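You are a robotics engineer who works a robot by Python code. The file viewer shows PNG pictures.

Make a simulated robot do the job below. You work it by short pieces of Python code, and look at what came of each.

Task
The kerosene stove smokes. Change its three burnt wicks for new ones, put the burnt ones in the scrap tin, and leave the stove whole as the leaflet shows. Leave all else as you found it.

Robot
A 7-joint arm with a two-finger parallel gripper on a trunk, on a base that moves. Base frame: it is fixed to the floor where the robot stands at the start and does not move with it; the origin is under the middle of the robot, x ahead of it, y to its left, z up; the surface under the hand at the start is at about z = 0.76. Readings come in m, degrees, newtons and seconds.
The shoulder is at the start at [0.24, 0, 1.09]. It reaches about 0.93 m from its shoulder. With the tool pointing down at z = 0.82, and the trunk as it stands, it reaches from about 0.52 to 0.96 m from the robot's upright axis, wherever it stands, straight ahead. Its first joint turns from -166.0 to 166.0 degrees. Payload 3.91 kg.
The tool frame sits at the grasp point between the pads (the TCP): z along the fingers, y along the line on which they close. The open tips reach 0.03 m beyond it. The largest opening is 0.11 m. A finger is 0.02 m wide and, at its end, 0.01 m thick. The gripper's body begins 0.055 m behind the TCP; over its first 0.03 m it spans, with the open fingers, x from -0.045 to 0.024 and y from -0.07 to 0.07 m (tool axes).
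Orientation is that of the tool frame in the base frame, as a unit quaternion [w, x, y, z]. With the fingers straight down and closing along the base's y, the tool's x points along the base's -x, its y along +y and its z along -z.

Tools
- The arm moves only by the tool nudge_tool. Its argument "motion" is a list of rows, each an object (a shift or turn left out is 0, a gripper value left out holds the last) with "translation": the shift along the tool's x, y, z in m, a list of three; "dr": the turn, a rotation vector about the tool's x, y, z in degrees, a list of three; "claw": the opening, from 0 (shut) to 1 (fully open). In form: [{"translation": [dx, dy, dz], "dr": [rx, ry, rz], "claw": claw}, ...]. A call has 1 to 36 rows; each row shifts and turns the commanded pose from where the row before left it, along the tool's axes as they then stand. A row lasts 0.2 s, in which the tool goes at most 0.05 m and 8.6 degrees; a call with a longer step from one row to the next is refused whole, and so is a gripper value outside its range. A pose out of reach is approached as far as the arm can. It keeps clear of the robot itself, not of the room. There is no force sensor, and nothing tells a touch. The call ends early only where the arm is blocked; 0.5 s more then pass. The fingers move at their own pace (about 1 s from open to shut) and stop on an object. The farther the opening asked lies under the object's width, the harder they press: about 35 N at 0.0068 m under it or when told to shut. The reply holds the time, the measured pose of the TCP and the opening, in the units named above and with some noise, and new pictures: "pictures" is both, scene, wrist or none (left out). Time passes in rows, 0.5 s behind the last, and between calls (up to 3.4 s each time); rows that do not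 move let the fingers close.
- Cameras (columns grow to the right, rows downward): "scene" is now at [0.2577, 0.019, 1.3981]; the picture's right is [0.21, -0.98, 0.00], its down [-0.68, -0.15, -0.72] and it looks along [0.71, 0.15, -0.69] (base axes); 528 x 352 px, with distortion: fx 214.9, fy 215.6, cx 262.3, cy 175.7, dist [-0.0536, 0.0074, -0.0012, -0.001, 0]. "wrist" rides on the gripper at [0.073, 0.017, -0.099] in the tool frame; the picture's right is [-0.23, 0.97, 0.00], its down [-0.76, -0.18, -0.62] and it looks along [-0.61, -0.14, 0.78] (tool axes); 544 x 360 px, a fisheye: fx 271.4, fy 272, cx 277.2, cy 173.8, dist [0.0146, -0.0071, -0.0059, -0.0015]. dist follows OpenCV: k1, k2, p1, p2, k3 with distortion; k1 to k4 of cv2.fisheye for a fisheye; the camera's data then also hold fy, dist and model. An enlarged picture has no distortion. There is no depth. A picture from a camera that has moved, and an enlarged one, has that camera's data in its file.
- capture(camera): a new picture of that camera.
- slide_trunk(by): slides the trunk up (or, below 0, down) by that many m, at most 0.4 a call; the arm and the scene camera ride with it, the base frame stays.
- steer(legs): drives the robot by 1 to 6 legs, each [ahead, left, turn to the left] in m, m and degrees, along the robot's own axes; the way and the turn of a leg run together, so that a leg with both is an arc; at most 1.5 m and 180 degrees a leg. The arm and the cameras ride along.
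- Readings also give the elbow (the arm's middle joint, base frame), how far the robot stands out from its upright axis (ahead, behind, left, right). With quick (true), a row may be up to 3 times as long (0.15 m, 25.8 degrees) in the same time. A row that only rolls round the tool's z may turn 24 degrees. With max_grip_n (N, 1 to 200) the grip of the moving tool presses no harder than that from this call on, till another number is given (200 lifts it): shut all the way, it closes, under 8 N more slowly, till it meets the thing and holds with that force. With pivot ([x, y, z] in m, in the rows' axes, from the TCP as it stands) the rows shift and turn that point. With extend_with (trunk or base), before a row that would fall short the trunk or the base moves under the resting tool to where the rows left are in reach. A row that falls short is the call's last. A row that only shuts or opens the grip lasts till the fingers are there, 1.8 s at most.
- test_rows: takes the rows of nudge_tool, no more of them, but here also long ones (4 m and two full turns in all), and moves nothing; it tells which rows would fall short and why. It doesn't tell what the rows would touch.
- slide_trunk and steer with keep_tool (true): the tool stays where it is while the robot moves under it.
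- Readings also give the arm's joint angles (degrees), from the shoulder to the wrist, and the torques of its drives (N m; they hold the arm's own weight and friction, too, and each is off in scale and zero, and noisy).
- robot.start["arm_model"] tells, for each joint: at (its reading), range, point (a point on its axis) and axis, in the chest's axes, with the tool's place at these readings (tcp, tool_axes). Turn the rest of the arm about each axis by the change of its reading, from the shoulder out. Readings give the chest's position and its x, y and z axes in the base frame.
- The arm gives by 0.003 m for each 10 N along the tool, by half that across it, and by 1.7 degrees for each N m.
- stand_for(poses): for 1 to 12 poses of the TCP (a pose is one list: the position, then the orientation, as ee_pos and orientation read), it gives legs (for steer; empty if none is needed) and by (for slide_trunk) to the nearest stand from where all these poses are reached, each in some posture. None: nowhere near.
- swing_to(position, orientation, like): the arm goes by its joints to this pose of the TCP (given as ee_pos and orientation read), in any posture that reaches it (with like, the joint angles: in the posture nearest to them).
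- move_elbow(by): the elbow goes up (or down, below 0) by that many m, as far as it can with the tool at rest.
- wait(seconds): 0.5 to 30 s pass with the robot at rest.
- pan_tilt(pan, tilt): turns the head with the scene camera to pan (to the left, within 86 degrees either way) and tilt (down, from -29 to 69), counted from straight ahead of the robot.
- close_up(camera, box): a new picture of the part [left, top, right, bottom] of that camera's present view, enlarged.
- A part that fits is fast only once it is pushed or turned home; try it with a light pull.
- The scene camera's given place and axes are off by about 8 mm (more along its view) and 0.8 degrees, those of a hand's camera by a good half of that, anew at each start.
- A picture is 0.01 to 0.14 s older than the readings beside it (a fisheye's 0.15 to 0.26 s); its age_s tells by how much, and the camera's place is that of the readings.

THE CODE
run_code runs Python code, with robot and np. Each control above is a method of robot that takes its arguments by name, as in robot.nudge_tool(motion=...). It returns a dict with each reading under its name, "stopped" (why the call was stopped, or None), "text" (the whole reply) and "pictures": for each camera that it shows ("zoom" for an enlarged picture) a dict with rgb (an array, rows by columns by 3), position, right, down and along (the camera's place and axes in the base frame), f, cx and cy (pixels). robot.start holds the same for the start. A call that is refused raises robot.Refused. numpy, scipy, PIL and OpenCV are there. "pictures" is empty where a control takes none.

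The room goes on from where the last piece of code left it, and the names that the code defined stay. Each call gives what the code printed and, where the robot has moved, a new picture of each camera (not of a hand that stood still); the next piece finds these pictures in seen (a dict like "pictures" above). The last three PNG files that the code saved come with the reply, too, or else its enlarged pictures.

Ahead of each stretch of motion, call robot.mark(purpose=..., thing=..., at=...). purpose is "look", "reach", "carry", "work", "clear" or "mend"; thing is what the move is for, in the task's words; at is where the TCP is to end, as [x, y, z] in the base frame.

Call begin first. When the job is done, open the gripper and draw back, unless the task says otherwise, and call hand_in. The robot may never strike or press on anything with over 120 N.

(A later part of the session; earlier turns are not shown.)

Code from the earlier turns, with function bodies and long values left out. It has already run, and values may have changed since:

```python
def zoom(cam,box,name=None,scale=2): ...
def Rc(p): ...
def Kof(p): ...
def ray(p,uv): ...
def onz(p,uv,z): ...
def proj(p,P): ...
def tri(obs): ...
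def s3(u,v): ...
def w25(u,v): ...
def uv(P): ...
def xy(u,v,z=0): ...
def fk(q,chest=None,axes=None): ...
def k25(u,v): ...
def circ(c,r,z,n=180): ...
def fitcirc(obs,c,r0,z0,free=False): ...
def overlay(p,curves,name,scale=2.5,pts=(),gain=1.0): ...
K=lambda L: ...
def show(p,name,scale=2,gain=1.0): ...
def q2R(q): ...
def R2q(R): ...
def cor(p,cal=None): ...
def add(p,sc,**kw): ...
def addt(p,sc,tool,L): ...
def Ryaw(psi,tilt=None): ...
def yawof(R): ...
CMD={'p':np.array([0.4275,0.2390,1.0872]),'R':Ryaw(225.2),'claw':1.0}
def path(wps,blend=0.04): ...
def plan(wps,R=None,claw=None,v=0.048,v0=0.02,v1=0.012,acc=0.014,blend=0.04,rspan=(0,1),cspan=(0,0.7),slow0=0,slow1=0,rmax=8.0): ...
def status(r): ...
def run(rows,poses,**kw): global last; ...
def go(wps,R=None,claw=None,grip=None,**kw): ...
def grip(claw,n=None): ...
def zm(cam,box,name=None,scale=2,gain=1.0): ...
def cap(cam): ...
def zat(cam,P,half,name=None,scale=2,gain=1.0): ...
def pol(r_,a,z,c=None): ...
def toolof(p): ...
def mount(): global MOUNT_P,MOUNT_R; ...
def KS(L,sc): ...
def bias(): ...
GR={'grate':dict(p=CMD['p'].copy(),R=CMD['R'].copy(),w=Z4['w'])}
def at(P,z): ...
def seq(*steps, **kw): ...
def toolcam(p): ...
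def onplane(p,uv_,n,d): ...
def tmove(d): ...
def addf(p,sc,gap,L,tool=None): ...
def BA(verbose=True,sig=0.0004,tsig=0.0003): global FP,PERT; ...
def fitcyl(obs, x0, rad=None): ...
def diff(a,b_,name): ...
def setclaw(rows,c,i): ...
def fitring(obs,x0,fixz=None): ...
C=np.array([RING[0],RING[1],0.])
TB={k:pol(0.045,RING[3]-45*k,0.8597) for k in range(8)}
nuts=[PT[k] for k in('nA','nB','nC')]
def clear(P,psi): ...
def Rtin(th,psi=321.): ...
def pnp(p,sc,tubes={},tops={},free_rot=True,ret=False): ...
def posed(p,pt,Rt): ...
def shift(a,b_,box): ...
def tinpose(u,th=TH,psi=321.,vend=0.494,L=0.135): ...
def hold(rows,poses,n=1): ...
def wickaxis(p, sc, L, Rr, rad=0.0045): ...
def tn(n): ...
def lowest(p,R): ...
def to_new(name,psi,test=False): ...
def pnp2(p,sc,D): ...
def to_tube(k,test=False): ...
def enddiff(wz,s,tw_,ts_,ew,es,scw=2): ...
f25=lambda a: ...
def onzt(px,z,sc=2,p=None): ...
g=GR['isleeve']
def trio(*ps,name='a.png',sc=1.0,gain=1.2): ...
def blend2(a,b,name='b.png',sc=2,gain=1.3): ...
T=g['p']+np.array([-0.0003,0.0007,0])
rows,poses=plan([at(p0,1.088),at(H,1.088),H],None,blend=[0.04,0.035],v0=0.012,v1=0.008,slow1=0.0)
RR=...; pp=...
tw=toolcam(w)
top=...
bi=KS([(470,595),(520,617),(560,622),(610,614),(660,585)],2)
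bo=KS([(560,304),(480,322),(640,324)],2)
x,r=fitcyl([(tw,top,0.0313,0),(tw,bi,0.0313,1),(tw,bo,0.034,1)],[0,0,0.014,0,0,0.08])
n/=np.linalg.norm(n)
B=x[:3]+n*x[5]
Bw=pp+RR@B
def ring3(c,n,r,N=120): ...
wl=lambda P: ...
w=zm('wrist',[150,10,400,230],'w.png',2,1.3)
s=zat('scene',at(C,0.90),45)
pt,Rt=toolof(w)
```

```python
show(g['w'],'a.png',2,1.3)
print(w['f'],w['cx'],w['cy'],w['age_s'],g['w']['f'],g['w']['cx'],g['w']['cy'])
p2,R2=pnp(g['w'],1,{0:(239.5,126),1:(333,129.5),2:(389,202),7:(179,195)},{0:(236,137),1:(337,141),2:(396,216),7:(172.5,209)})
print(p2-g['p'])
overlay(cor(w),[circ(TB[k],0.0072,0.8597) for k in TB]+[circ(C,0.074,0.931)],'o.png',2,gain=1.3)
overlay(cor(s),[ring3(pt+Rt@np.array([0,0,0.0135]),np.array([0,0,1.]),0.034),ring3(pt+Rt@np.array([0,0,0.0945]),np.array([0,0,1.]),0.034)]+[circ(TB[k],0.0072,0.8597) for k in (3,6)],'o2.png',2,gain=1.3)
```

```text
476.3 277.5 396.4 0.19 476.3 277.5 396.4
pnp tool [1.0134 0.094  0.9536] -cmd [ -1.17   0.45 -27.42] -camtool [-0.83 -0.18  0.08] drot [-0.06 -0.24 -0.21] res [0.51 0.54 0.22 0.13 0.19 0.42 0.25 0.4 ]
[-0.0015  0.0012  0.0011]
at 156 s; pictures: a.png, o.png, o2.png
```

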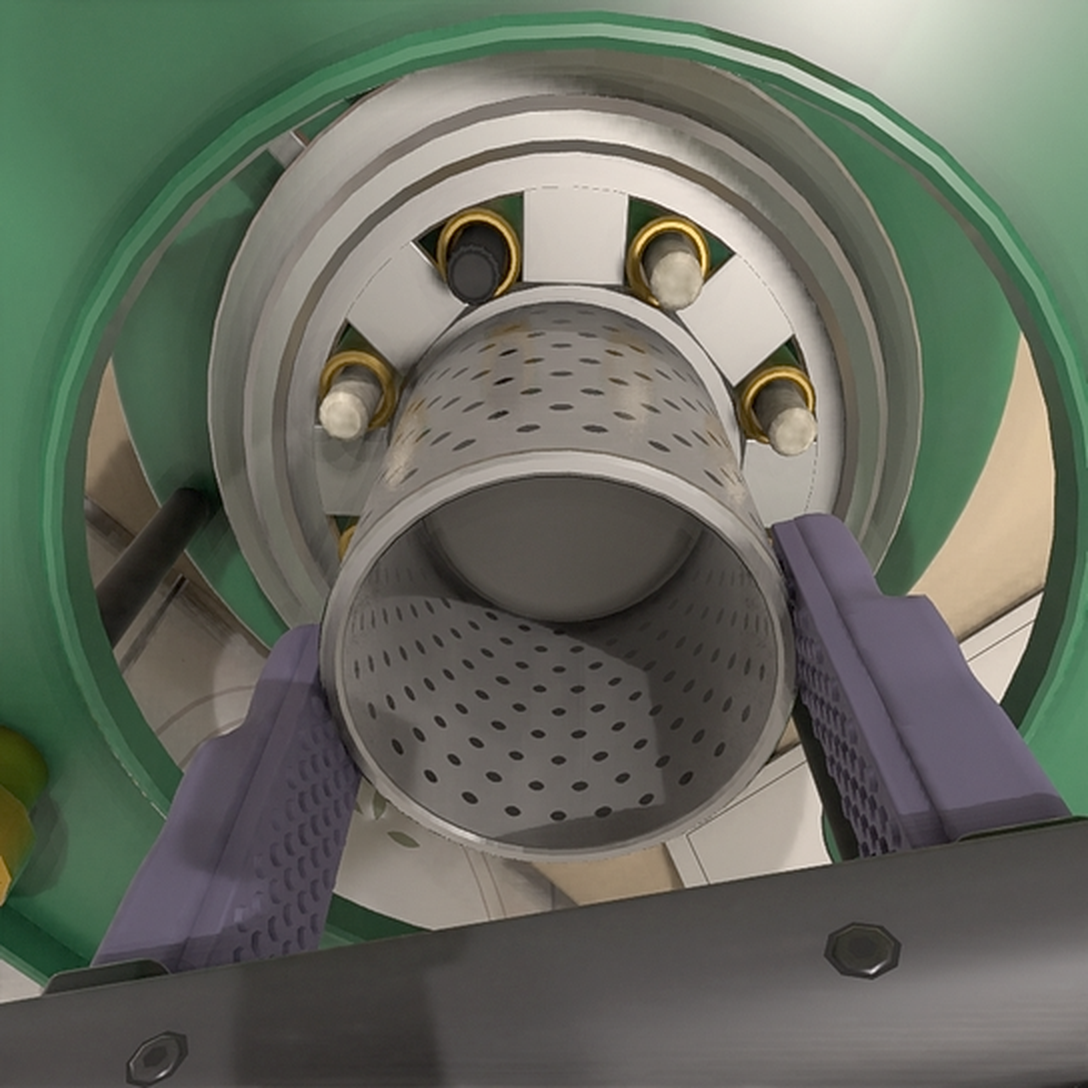

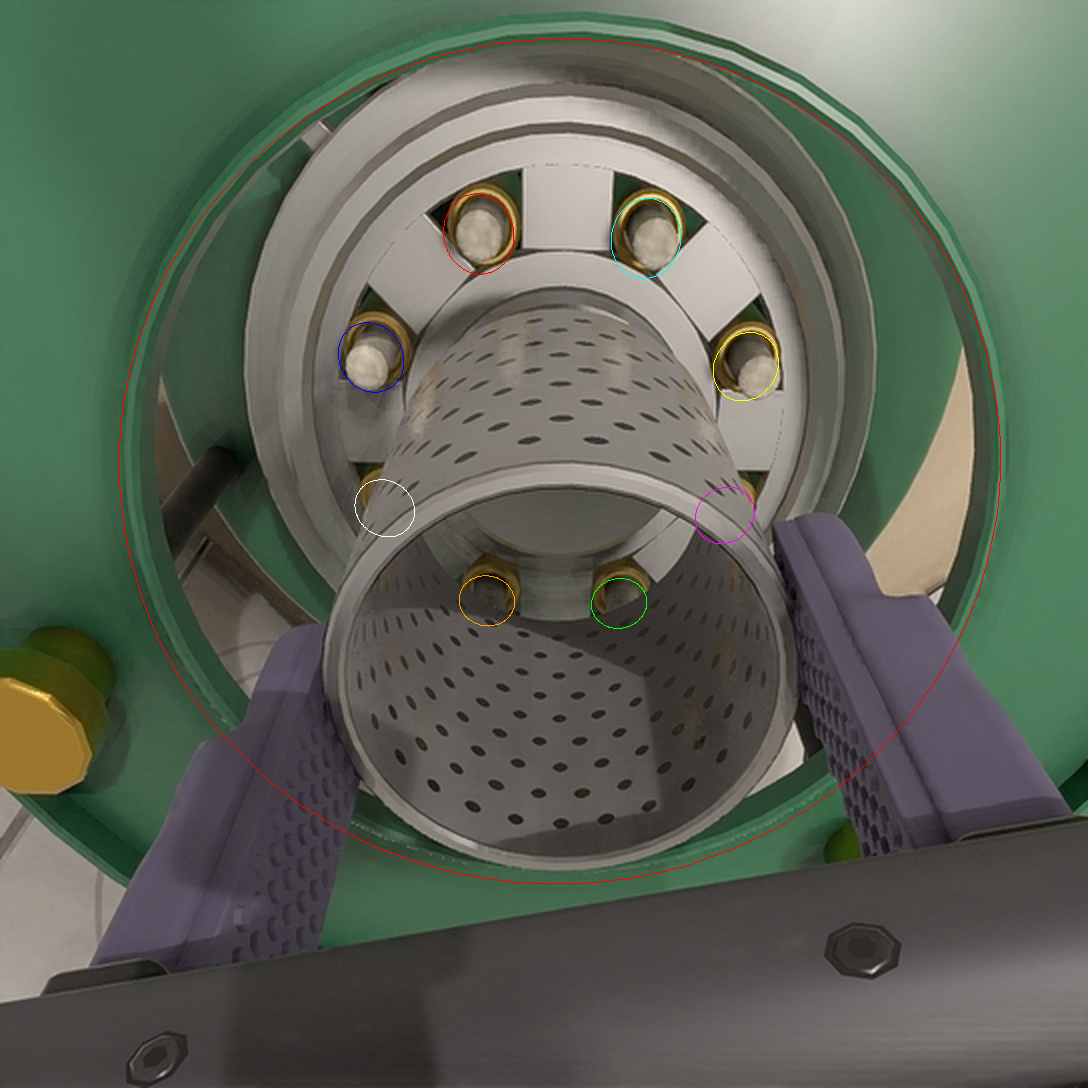

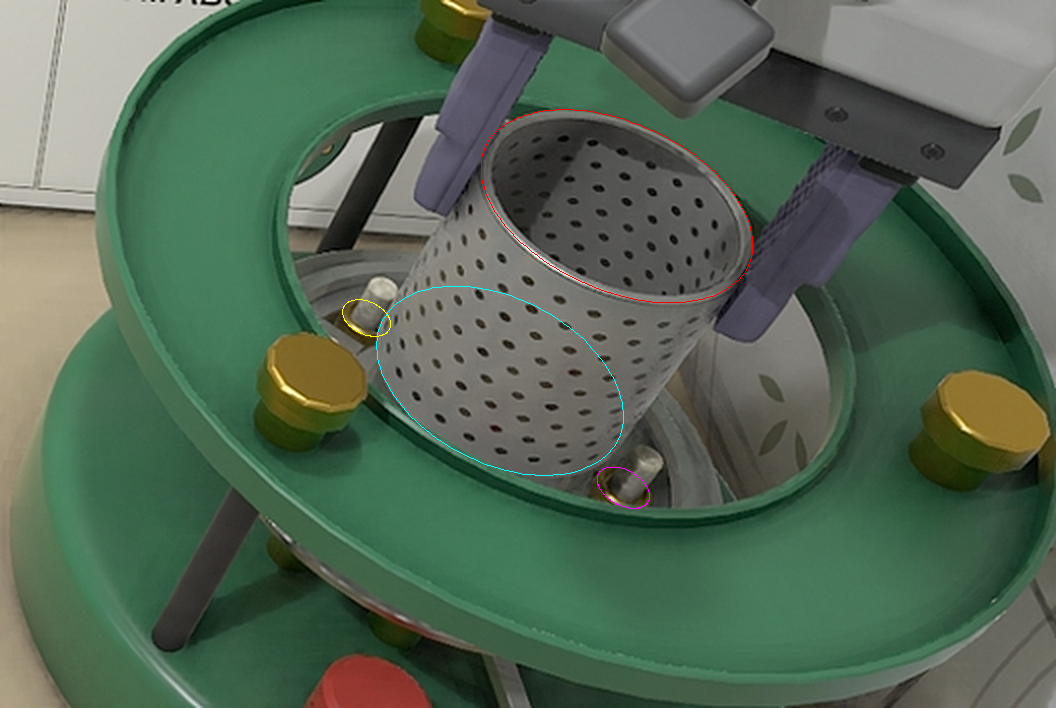

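```python
a=tmove([0.0006,0.0008,0.008]);b=at(a,0.9497)
seq(('go',[a,b],None,None,dict(v0=0.008,v=0.008,v1=0.003,acc=0.003,blend=0.003)),('hold',2))
w=zm('wrist',[150,10,400,230],'w.png',2,1.3)
s=zat('scene',at(C,0.90),45,'s.png',2,1.3)
blend2(g['w'],w)
```

```text
t 157.0 pos [1.0134 0.0967 0.9507] err mm [-0.3  2.6  1. ] rot err [ 0.25 -0.07 -0.13] yaw 203.1 gap 0.0679 stopped None
  q [71.5, 98.4, -99.3, 86.2, 99.1, -81.1, 35.6] tq [-1.12, 15.0, 6.12, -0.9, 0.1, 0.04, -0.07] elbow uv [0.3562 0.7368] 1.2065 chest z 1.1593
at 157 s; pictures: scene, wrist, w.png, s.png, b.png
```

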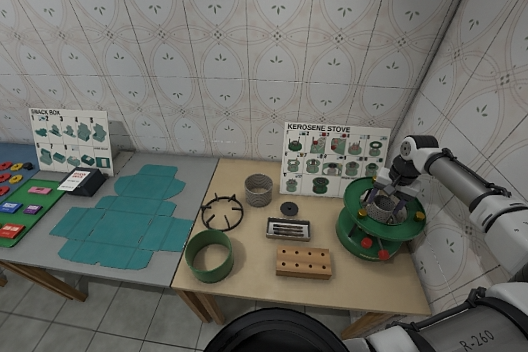

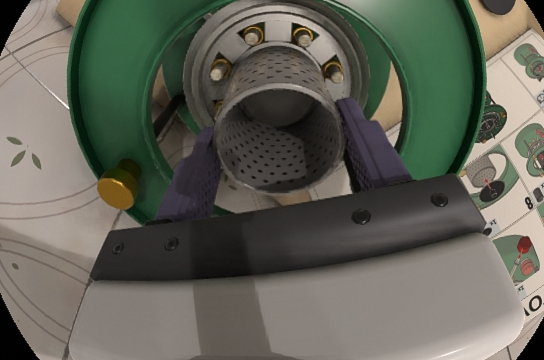

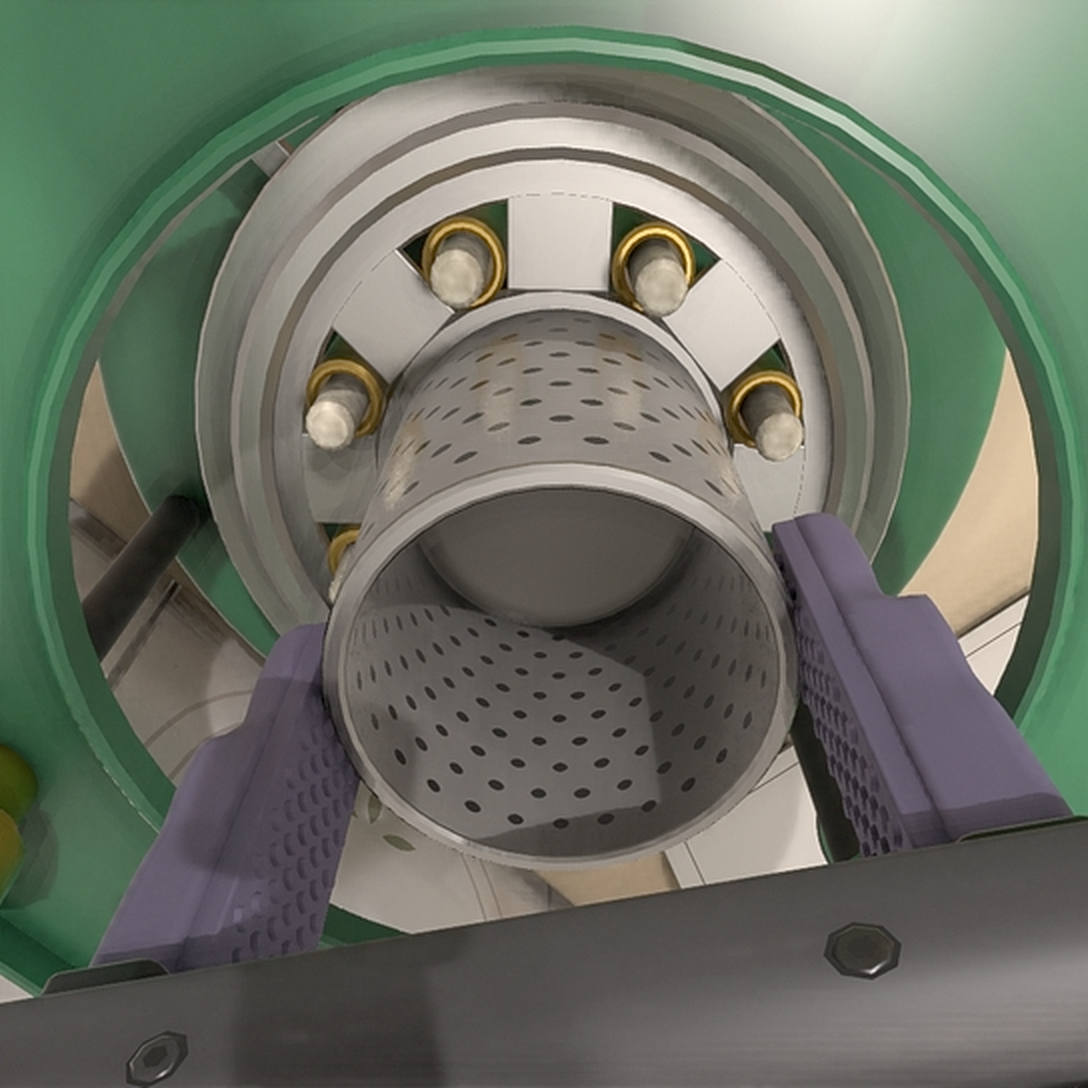

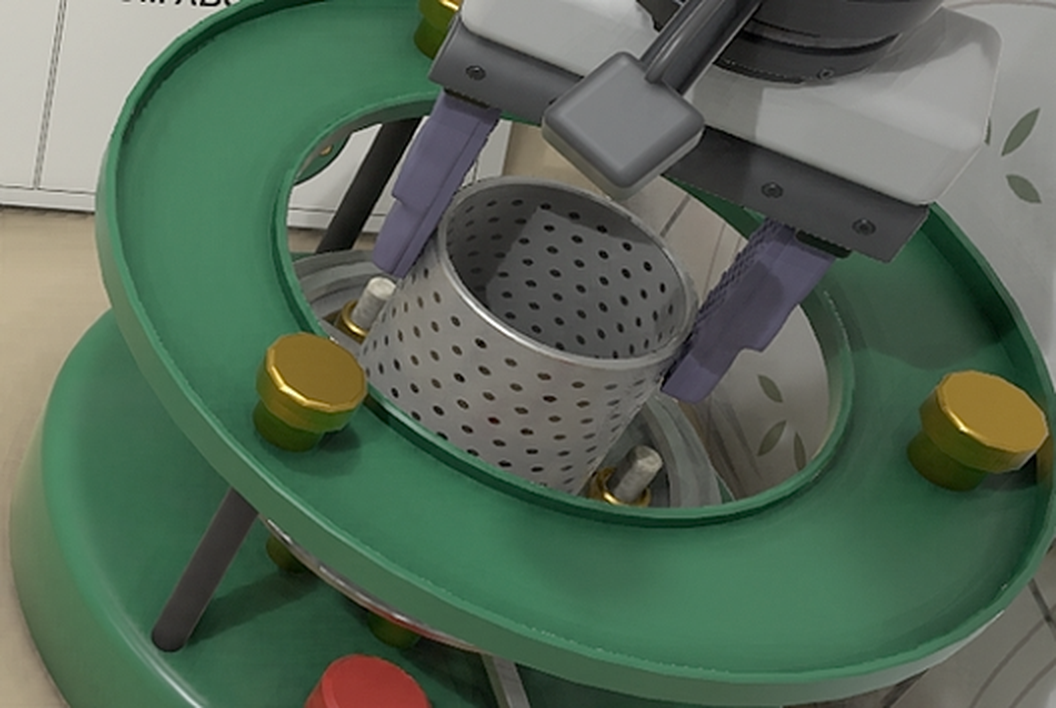

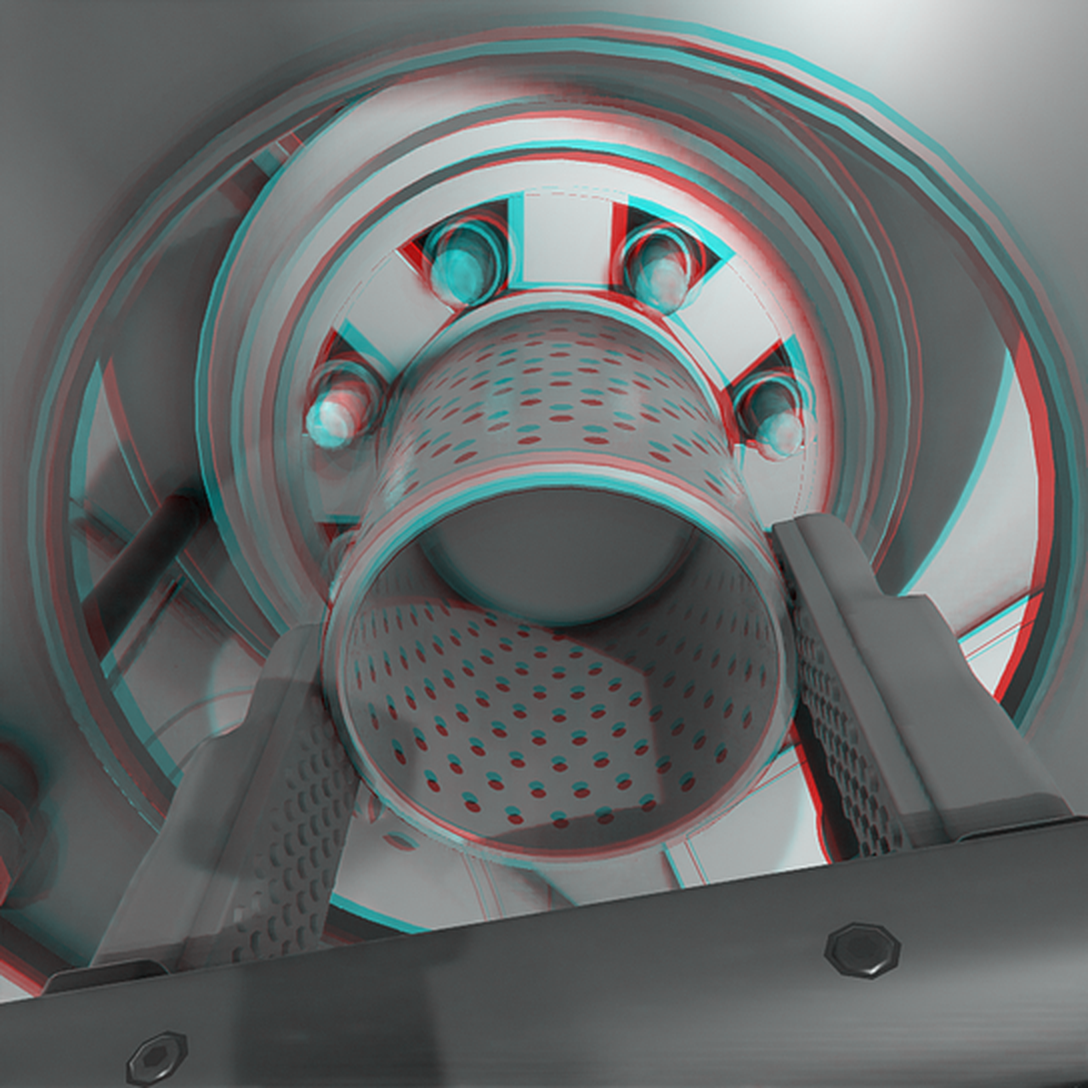

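```python
robot.mark(purpose='clear',thing='inner sleeve',at=[float(x) for x in at(CMD['p'],1.02)])
seq(('claw',0.083/0.11),('hold',1))
w=zm('wrist',[150,10,400,230],'w.png',2,1.3)
s=zat('scene',at(C,0.90),45)
overlay(cor(s),[circ(C,0.034,0.938),circ(C,0.074,0.931)],'o.png',2,gain=1.3)
overlay(cor(g['s']),[circ(C,0.034,0.938),circ(C,0.074,0.931)],'o2.png',2,gain=1.3)
```

```text
t 158.0 pos [1.0135 0.0962 0.9488] err mm [-0.2  2.1 -0.9] rot err [ 0.25 -0.07 -0.13] yaw 203.1 gap 0.0828 stopped None
  q [71.5, 98.2, -99.5, 86.3, 99.0, -80.9, 35.7] tq [-0.1, 17.08, 8.16, -0.91, -0.05, -0.12, -0.04] elbow uv [0.3519 0.741 ] 1.2045 chest z 1.1591
at 158 s; pictures: scene, wrist, w.png, o.png, o2.png
```

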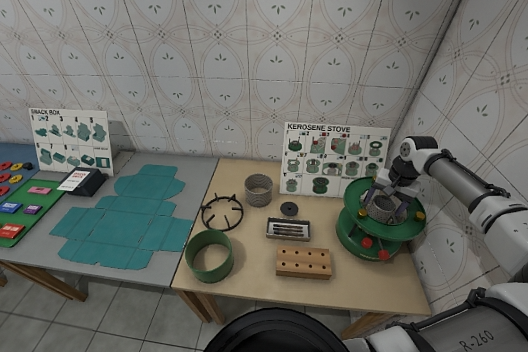

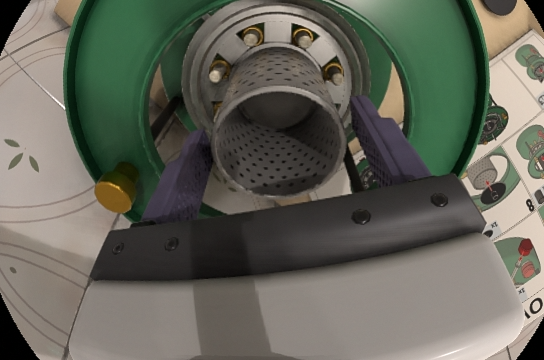

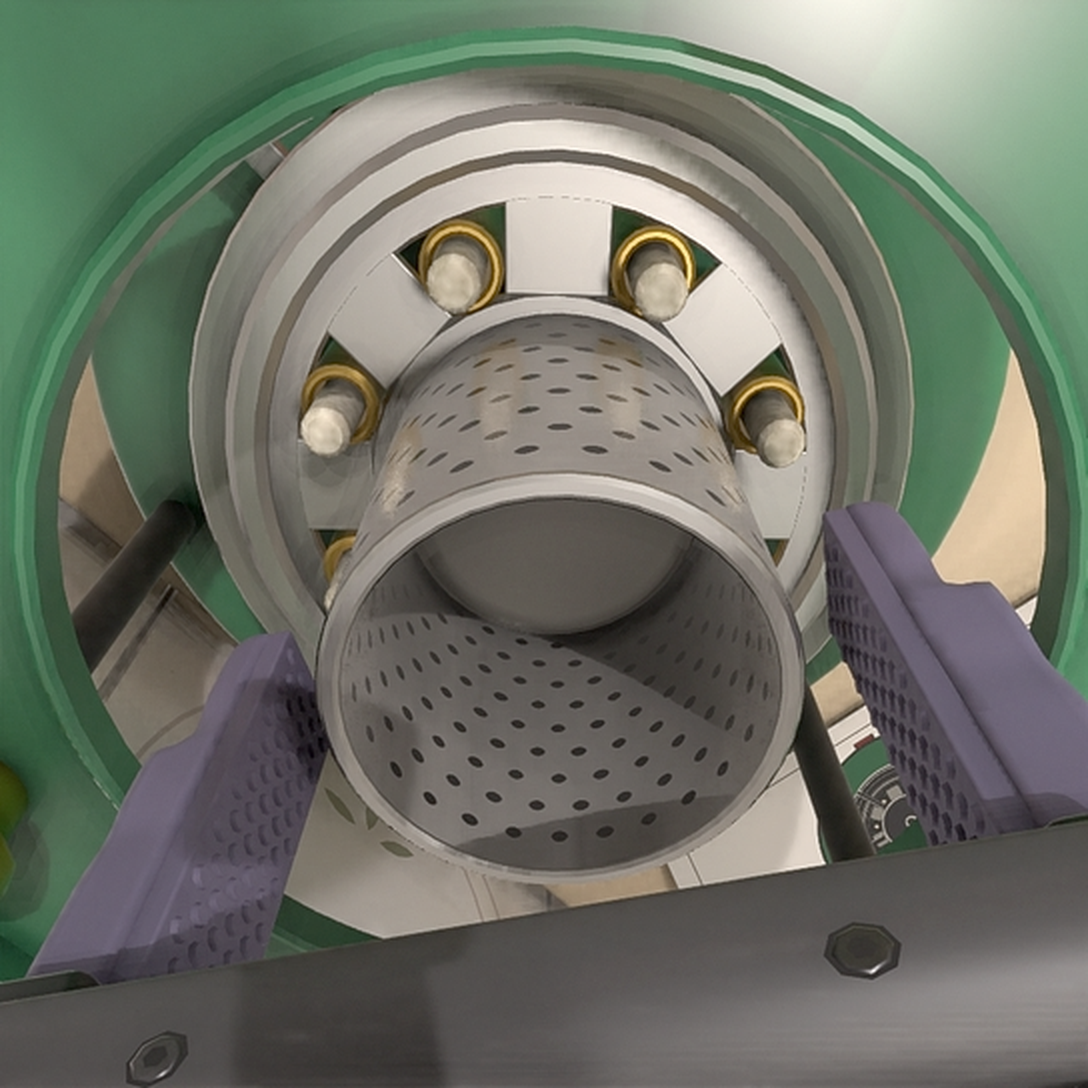

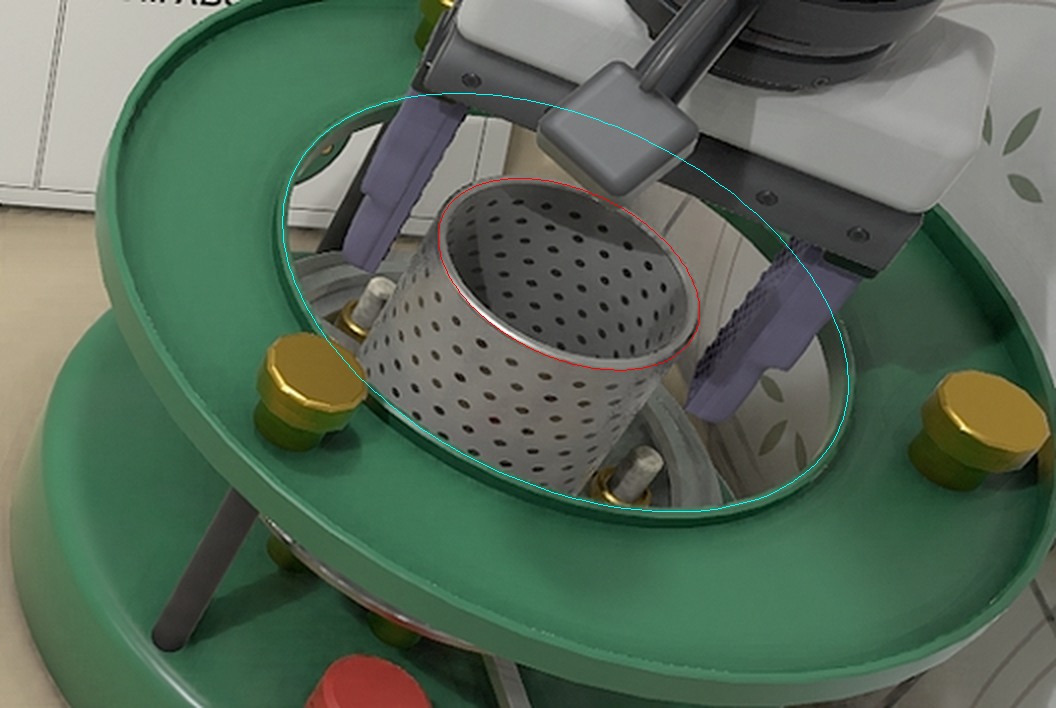

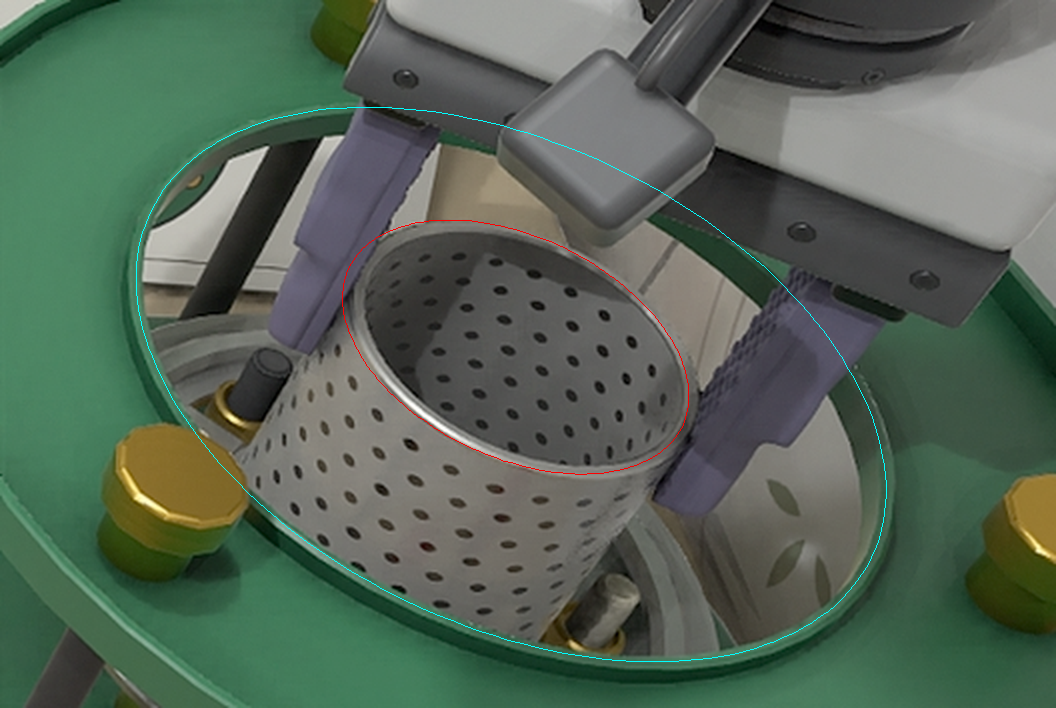

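```python
g=GR['lid'];p0=CMD['p'].copy();G=g['park'].copy()+np.array([0,0,0.0005])
rows,poses=plan([at(p0,1.015),at(G,1.015),G],None,blend=[0.03,0.07],v0=0.015,v1=0.01,slow1=0.018)
i=next(k for k,(p,_) in enumerate(poses) if np.hypot(*(p-p0)[:2])>0.02)
rows=setclaw(rows,0.026/0.11,i)
for (p,R_),row in zip(poses,rows):
    q=lowest(p,R_);print(np.round(np.r_[uv(p),p[2]],3),'rC',round(np.hypot(*(p-C)[:2]),3),'umax',round(uv(q)[:,0].max(),3),round(row.get('claw',-1)*110))
robot.mark(purpose='reach',thing='lid of the inner sleeve',at=[float(x) for x in G])
run(*hold(rows,poses,2))
w=zm('wrist',[170,10,380,210])
trio(g['w0'],g['wpark'],w);blend2(g['w0'],w)
```

```text
[0.711 0.729 0.971] rC 0.001 umax 0.784 -110
[0.712 0.724 1.005] rC 0.004 umax 0.785 -110
[0.724 0.683 1.015] rC 0.046 umax 0.796 26
[0.736 0.638 1.015] rC 0.093 umax 0.808 -110
[0.748 0.593 1.015] rC 0.139 umax 0.821 -110
[0.76  0.548 1.015] rC 0.186 umax 0.833 -110
[0.773 0.503 1.015] rC 0.232 umax 0.845 -110
[0.784 0.461 1.001] rC 0.276 umax 0.857 -110
[0.79  0.441 0.961] rC 0.297 umax 0.862 -110
[0.79  0.44  0.915] rC 0.298 umax 0.862 -110
[0.79  0.44  0.872] rC 0.298 umax 0.862 -110
[0.79  0.44  0.841] rC 0.298 umax 0.862 -110
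[0.79  0.44  0.823] rC 0.298 umax 0.862 -110
[0.79  0.44  0.814] rC 0.298 umax 0.862 -110
[0.79  0.44  0.804] rC 0.298 umax 0.862 -110
t 161.7 pos [0.8392 0.3397 0.8037] err mm [ 0.1  2.7 -0.3] rot err [-0.    0.   -0.02] yaw 203.2 gap 0.0267 stopped None
  q [39.5, 89.3, -111.3, 86.6, 90.5, -68.7, 69.2] tq [-0.08, 17.33, 8.1, 0.0, 0.03, -0.19, -0.03] elbow uv [0.5165 0.6338] 1.1416 chest z 1.1572
at 162 s; pictures: scene, wrist, a.png, b.png
```

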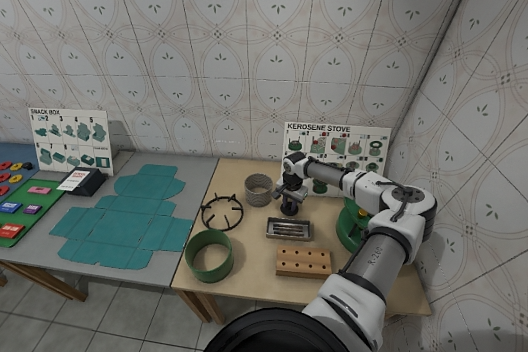

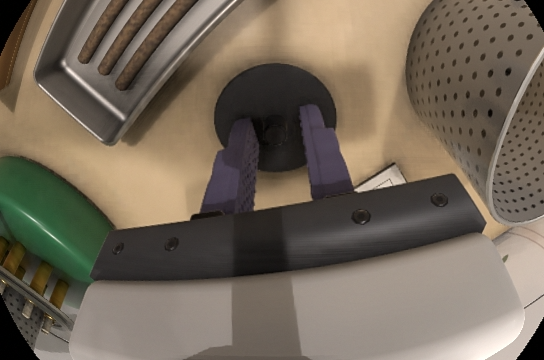

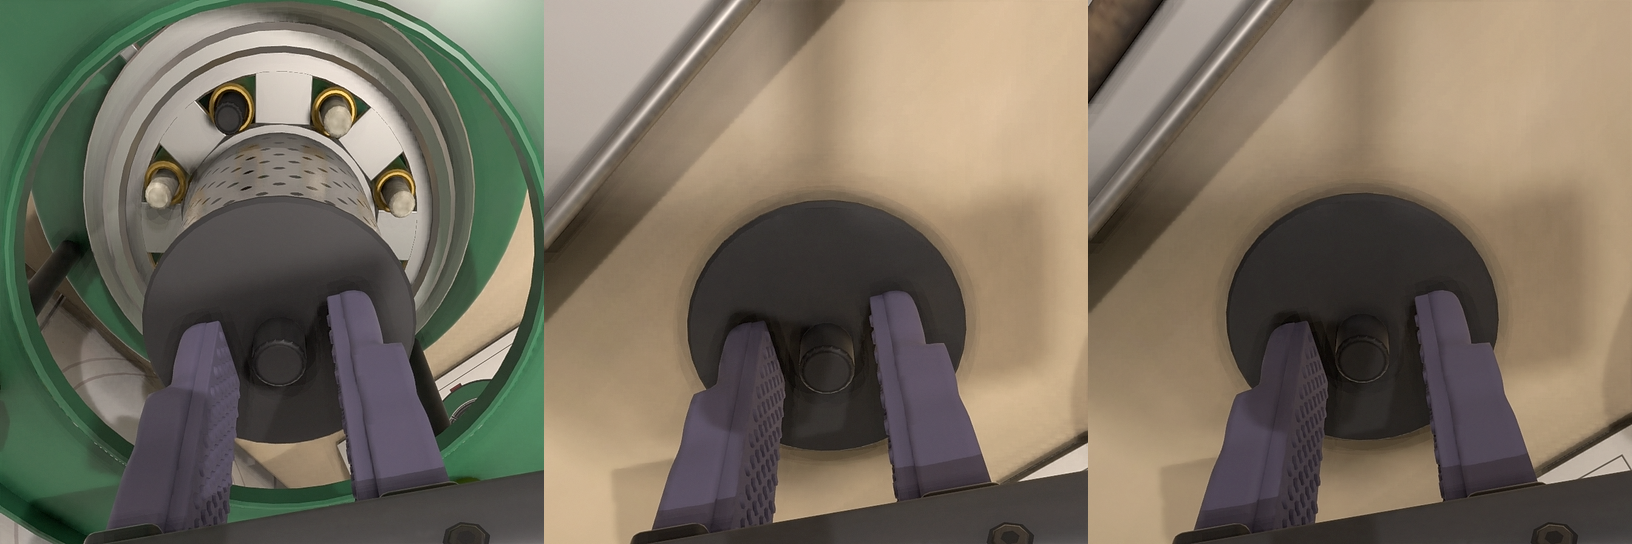

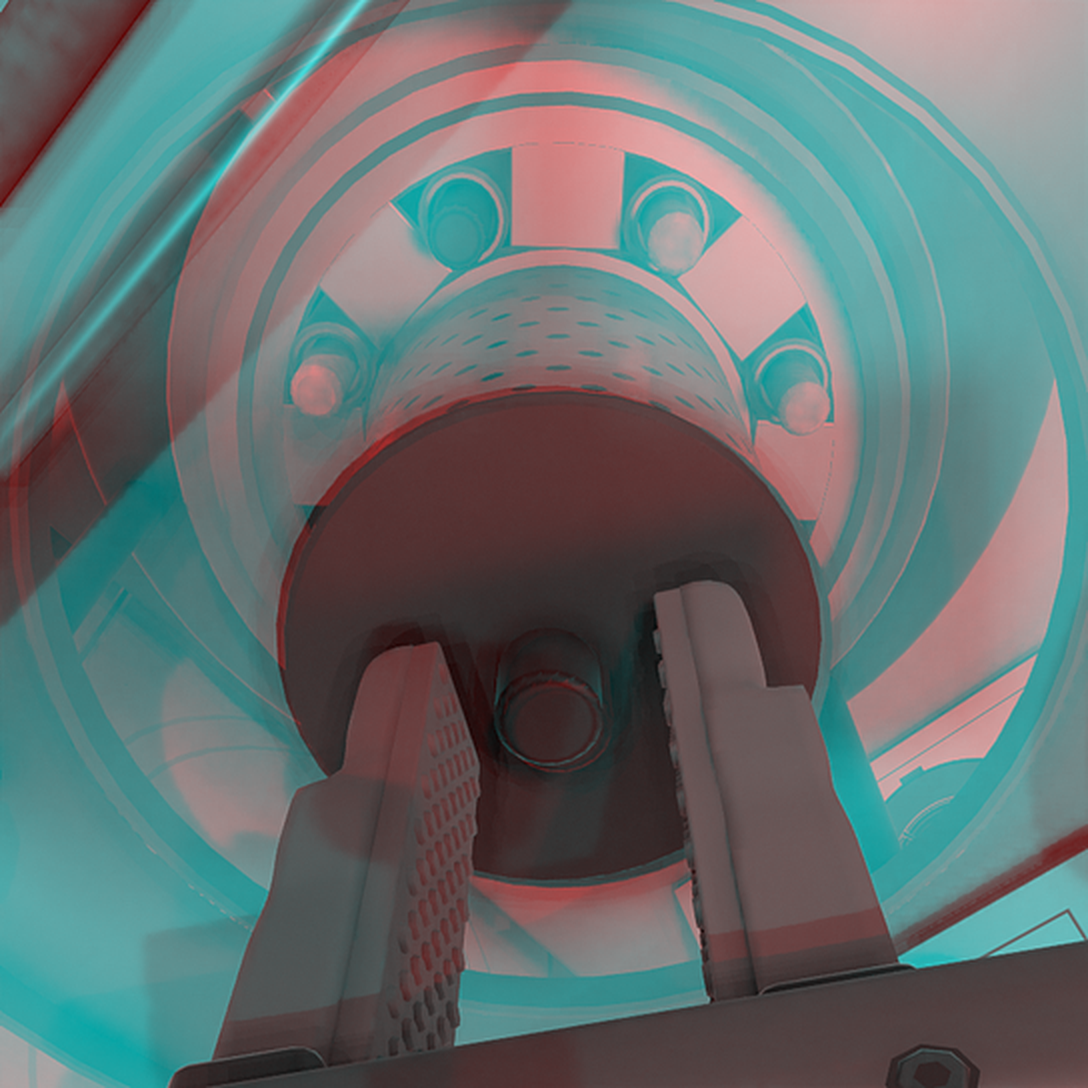

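```python
grip(0,20)
wg=zm('wrist',[170,10,380,210])
p0=CMD['p'].copy();T=g['p']+np.array([0.0002,-0.0008,0]);H=at(T,0.992)
rows,poses=plan([at(p0,1.035),at(H,1.035),H],None,blend=[0.06,0.03],v0=0.014,v1=0.006)
for p,R_ in poses:
    print(np.round(np.r_[uv(p),p[2],p[2]-0.047],3),'rC',round(np.hypot(*(p-C)[:2]),3),'nut',round(min(np.hypot(*(p-n)[:2]) for n in nuts),3))
robot.mark(purpose='carry',thing='lid of the inner sleeve',at=[float(x) for x in T])
run(*hold(rows,poses,2))
w=zm('wrist',[170,10,380,210],'w.png',2,1.4)
s=zat('scene',at(C,0.935),28,'s.png',2,1.4)
blend2(g['w'],w)
```

```text
t 163.2 pos [0.8393 0.34   0.8044] err mm [0.2 3.  0.4] rot err [-0.    0.   -0.02] yaw 203.2 gap 0.0131 stopped None
  q [39.6, 89.3, -111.2, 86.7, 90.6, -68.8, 69.2] tq [-0.53, 16.54, 7.97, -0.25, 0.0, -0.18, -0.08] elbow uv [0.5162 0.6332] 1.1421 chest z 1.1572
[0.79  0.44  0.824 0.777] rC 0.298 nut 0.242
[0.79  0.44  0.858 0.811] rC 0.298 nut 0.242
[0.79  0.44  0.902 0.855] rC 0.298 nut 0.242
[0.79  0.44  0.948 0.901] rC 0.298 nut 0.242
[0.789 0.442 0.994 0.947] rC 0.296 nut 0.24
[0.782 0.468 1.029 0.982] rC 0.269 nut 0.214
[0.77  0.512 1.035 0.988] rC 0.224 nut 0.172
[0.758 0.556 1.035 0.988] rC 0.177 nut 0.132
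[0.745 0.6   1.035 0.988] rC 0.131 nut 0.097
[0.733 0.645 1.035 0.988] rC 0.085 nut 0.075
[0.72  0.689 1.035 0.988] rC 0.039 nut 0.078
[0.711 0.722 1.026 0.979] rC 0.005 nut 0.096
[0.709 0.728 1.003 0.956] rC 0.002 nut 0.098
[0.709 0.728 0.992 0.945] rC 0.002 nut 0.098
t 166.5 pos [1.0125 0.0933 0.9924] err mm [0.4 0.2 0.4] rot err [-0.    0.   -0.02] yaw 203.2 gap 0.013 stopped None
  q [72.1, 101.3, -96.8, 86.3, 101.8, -84.1, 35.0] tq [-0.48, 17.11, 8.63, -1.72, 0.07, -0.29, -0.11] elbow uv [0.3506 0.738 ] 1.2267 chest z 1.1598
at 167 s; pictures: scene, wrist, w.png, s.png, b.png
```

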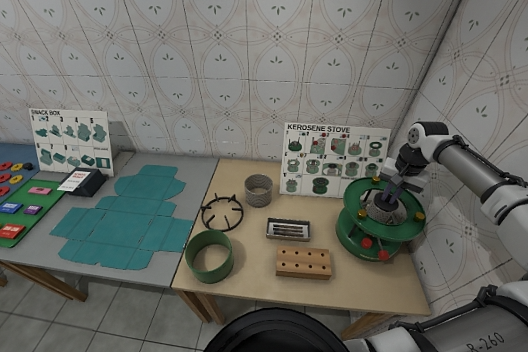

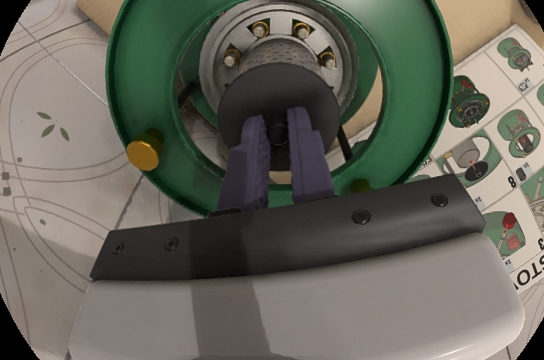

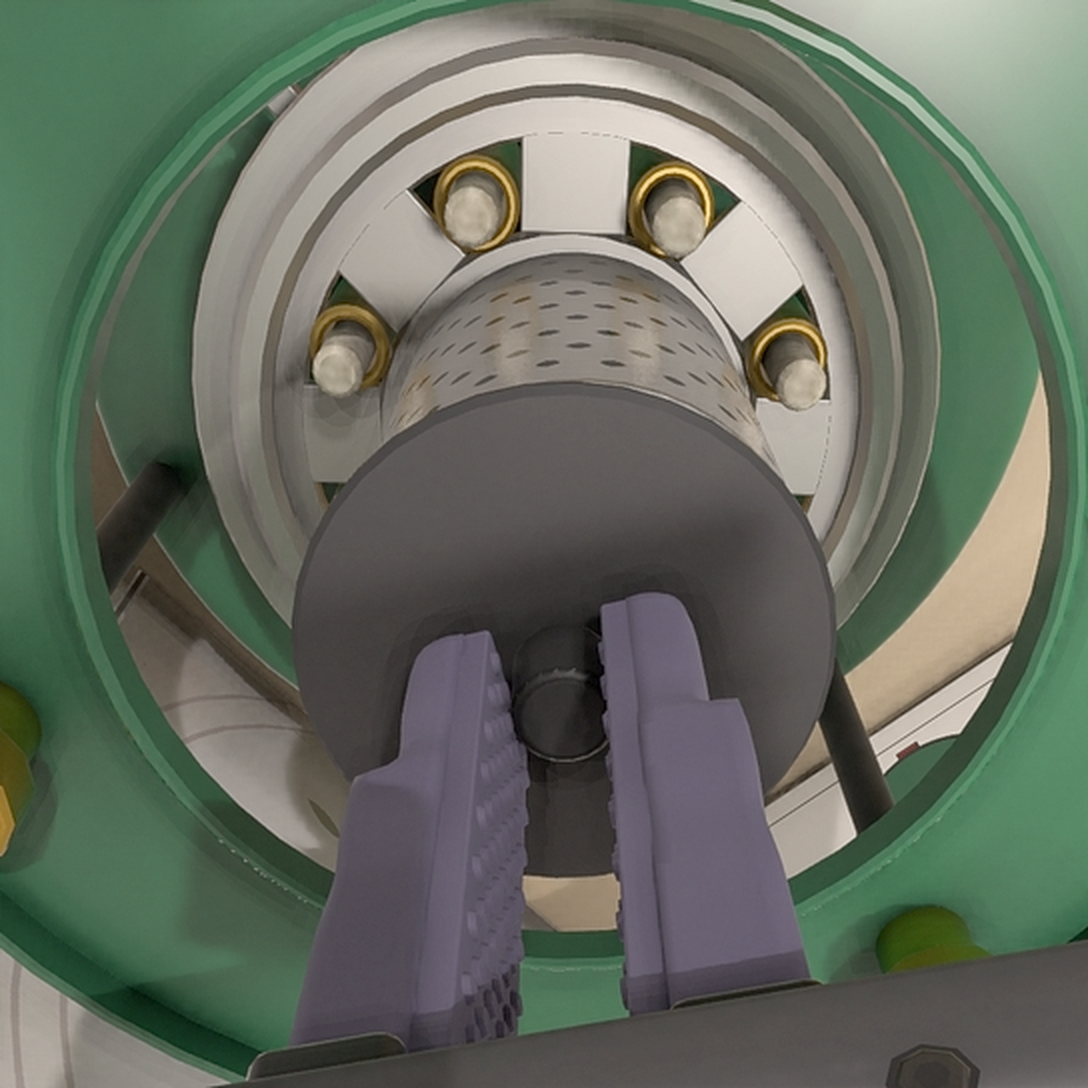

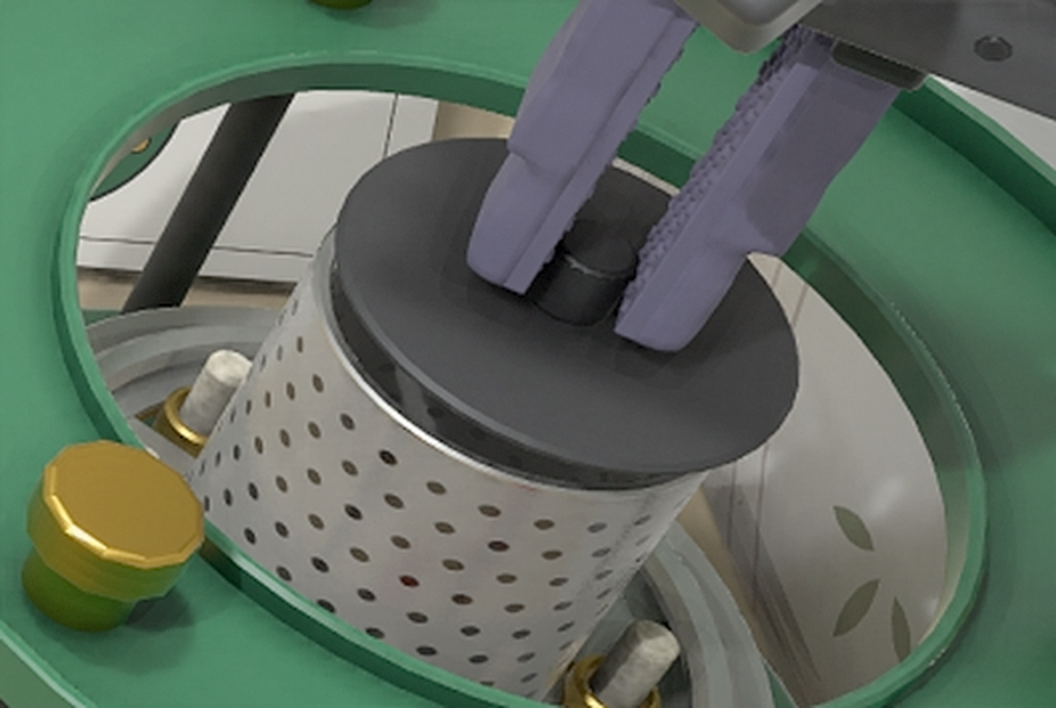

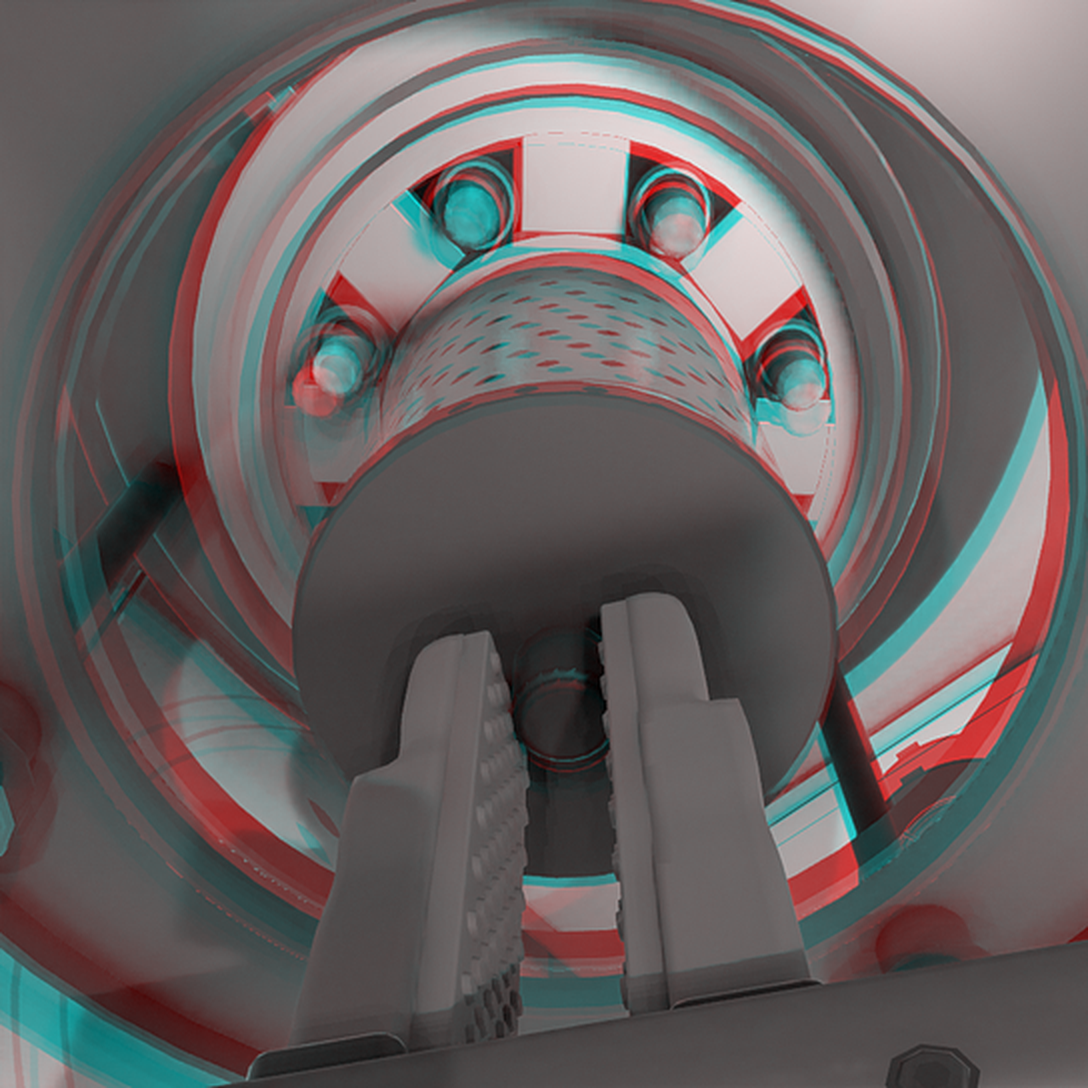

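```python
pp,RR=pnp(w,2,{0:(477,203),1:(672,208),2:(788,358),7:(350,345)},{0:(471,219),1:(678,227),2:(801,384),7:(339,369)})
tw=toolcam(w);ts=cor(s)
lw=KS([(565,391),(470,406),(400,441),(330,515),(294,620),(305,715),(340,768),(560,877),(600,876),(780,795),(825,705),(834,620),(800,518),(740,448),(660,407)],2)
x,r=fitring([(tw,lw,0.0363)],[0,0,0.038]);print('lid in tool',x*1000,r,'world',pp+RR@x)
ls=KS([(336,245),(360,175),(430,142),(490,138),(760,275),(797,350),(790,410),(740,458),(680,471),(560,450),(450,395),(370,320)],2)
x2,r=fitring([(ts,ls,0.0363)],[C[0],C[1],0.953]);print('lid scene',x2,r)
rs=KS([(316,270),(325,320),(365,378),(420,427),(500,472),(580,490),(650,491)],2)
x3,r=fitring([(ts,rs,0.034)],[C[0],C[1],0.938],fixz=0.938);print('sleeve scene',x3,r)
overlay(ts,[circ(x2,0.0363,x2[2]),circ(x3,0.034,0.938),circ(pp+RR@x,0.0363,(pp+RR@x)[2])],'o.png',2,gain=1.4)
overlay(posed(w,pp,RR),[circ(pp+RR@x,0.0363,(pp+RR@x)[2]),circ(C,0.034,0.938),circ(C,0.034,0.857)],'o2.png',2,gain=1.4)
```

```text
pnp tool [1.011  0.0934 0.9937] -cmd [-1.08  0.33  1.66] -camtool [-0.76  0.55  0.42] drot [-0.06 -0.13 -0.01] res [0.07 0.16 0.2  0.13 0.18 0.25 0.15 0.16]
lid in tool [-1.0899  0.3138 39.0765] [-0.1  0.   0.1  0.   0.2  0.5 -0.4 -0.6 -0.4  1.3  0.1 -0.2 -0.4 -0.1 -0.2] world [1.012  0.0941 0.9546]
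lid scene [1.0091 0.0927 0.9555] [ 0.7  0.6 -0.1 -0.4 -0.5 -0.1  0.2  0.7  0.6 -0.7 -0.9 -0.2]
sleeve scene [1.0143 0.0962 0.938 ] [ 0.6  0.3 -0.5 -0.5  0.2 -0.1  0.6]
at 167 s; pictures: o.png, o2.png
```

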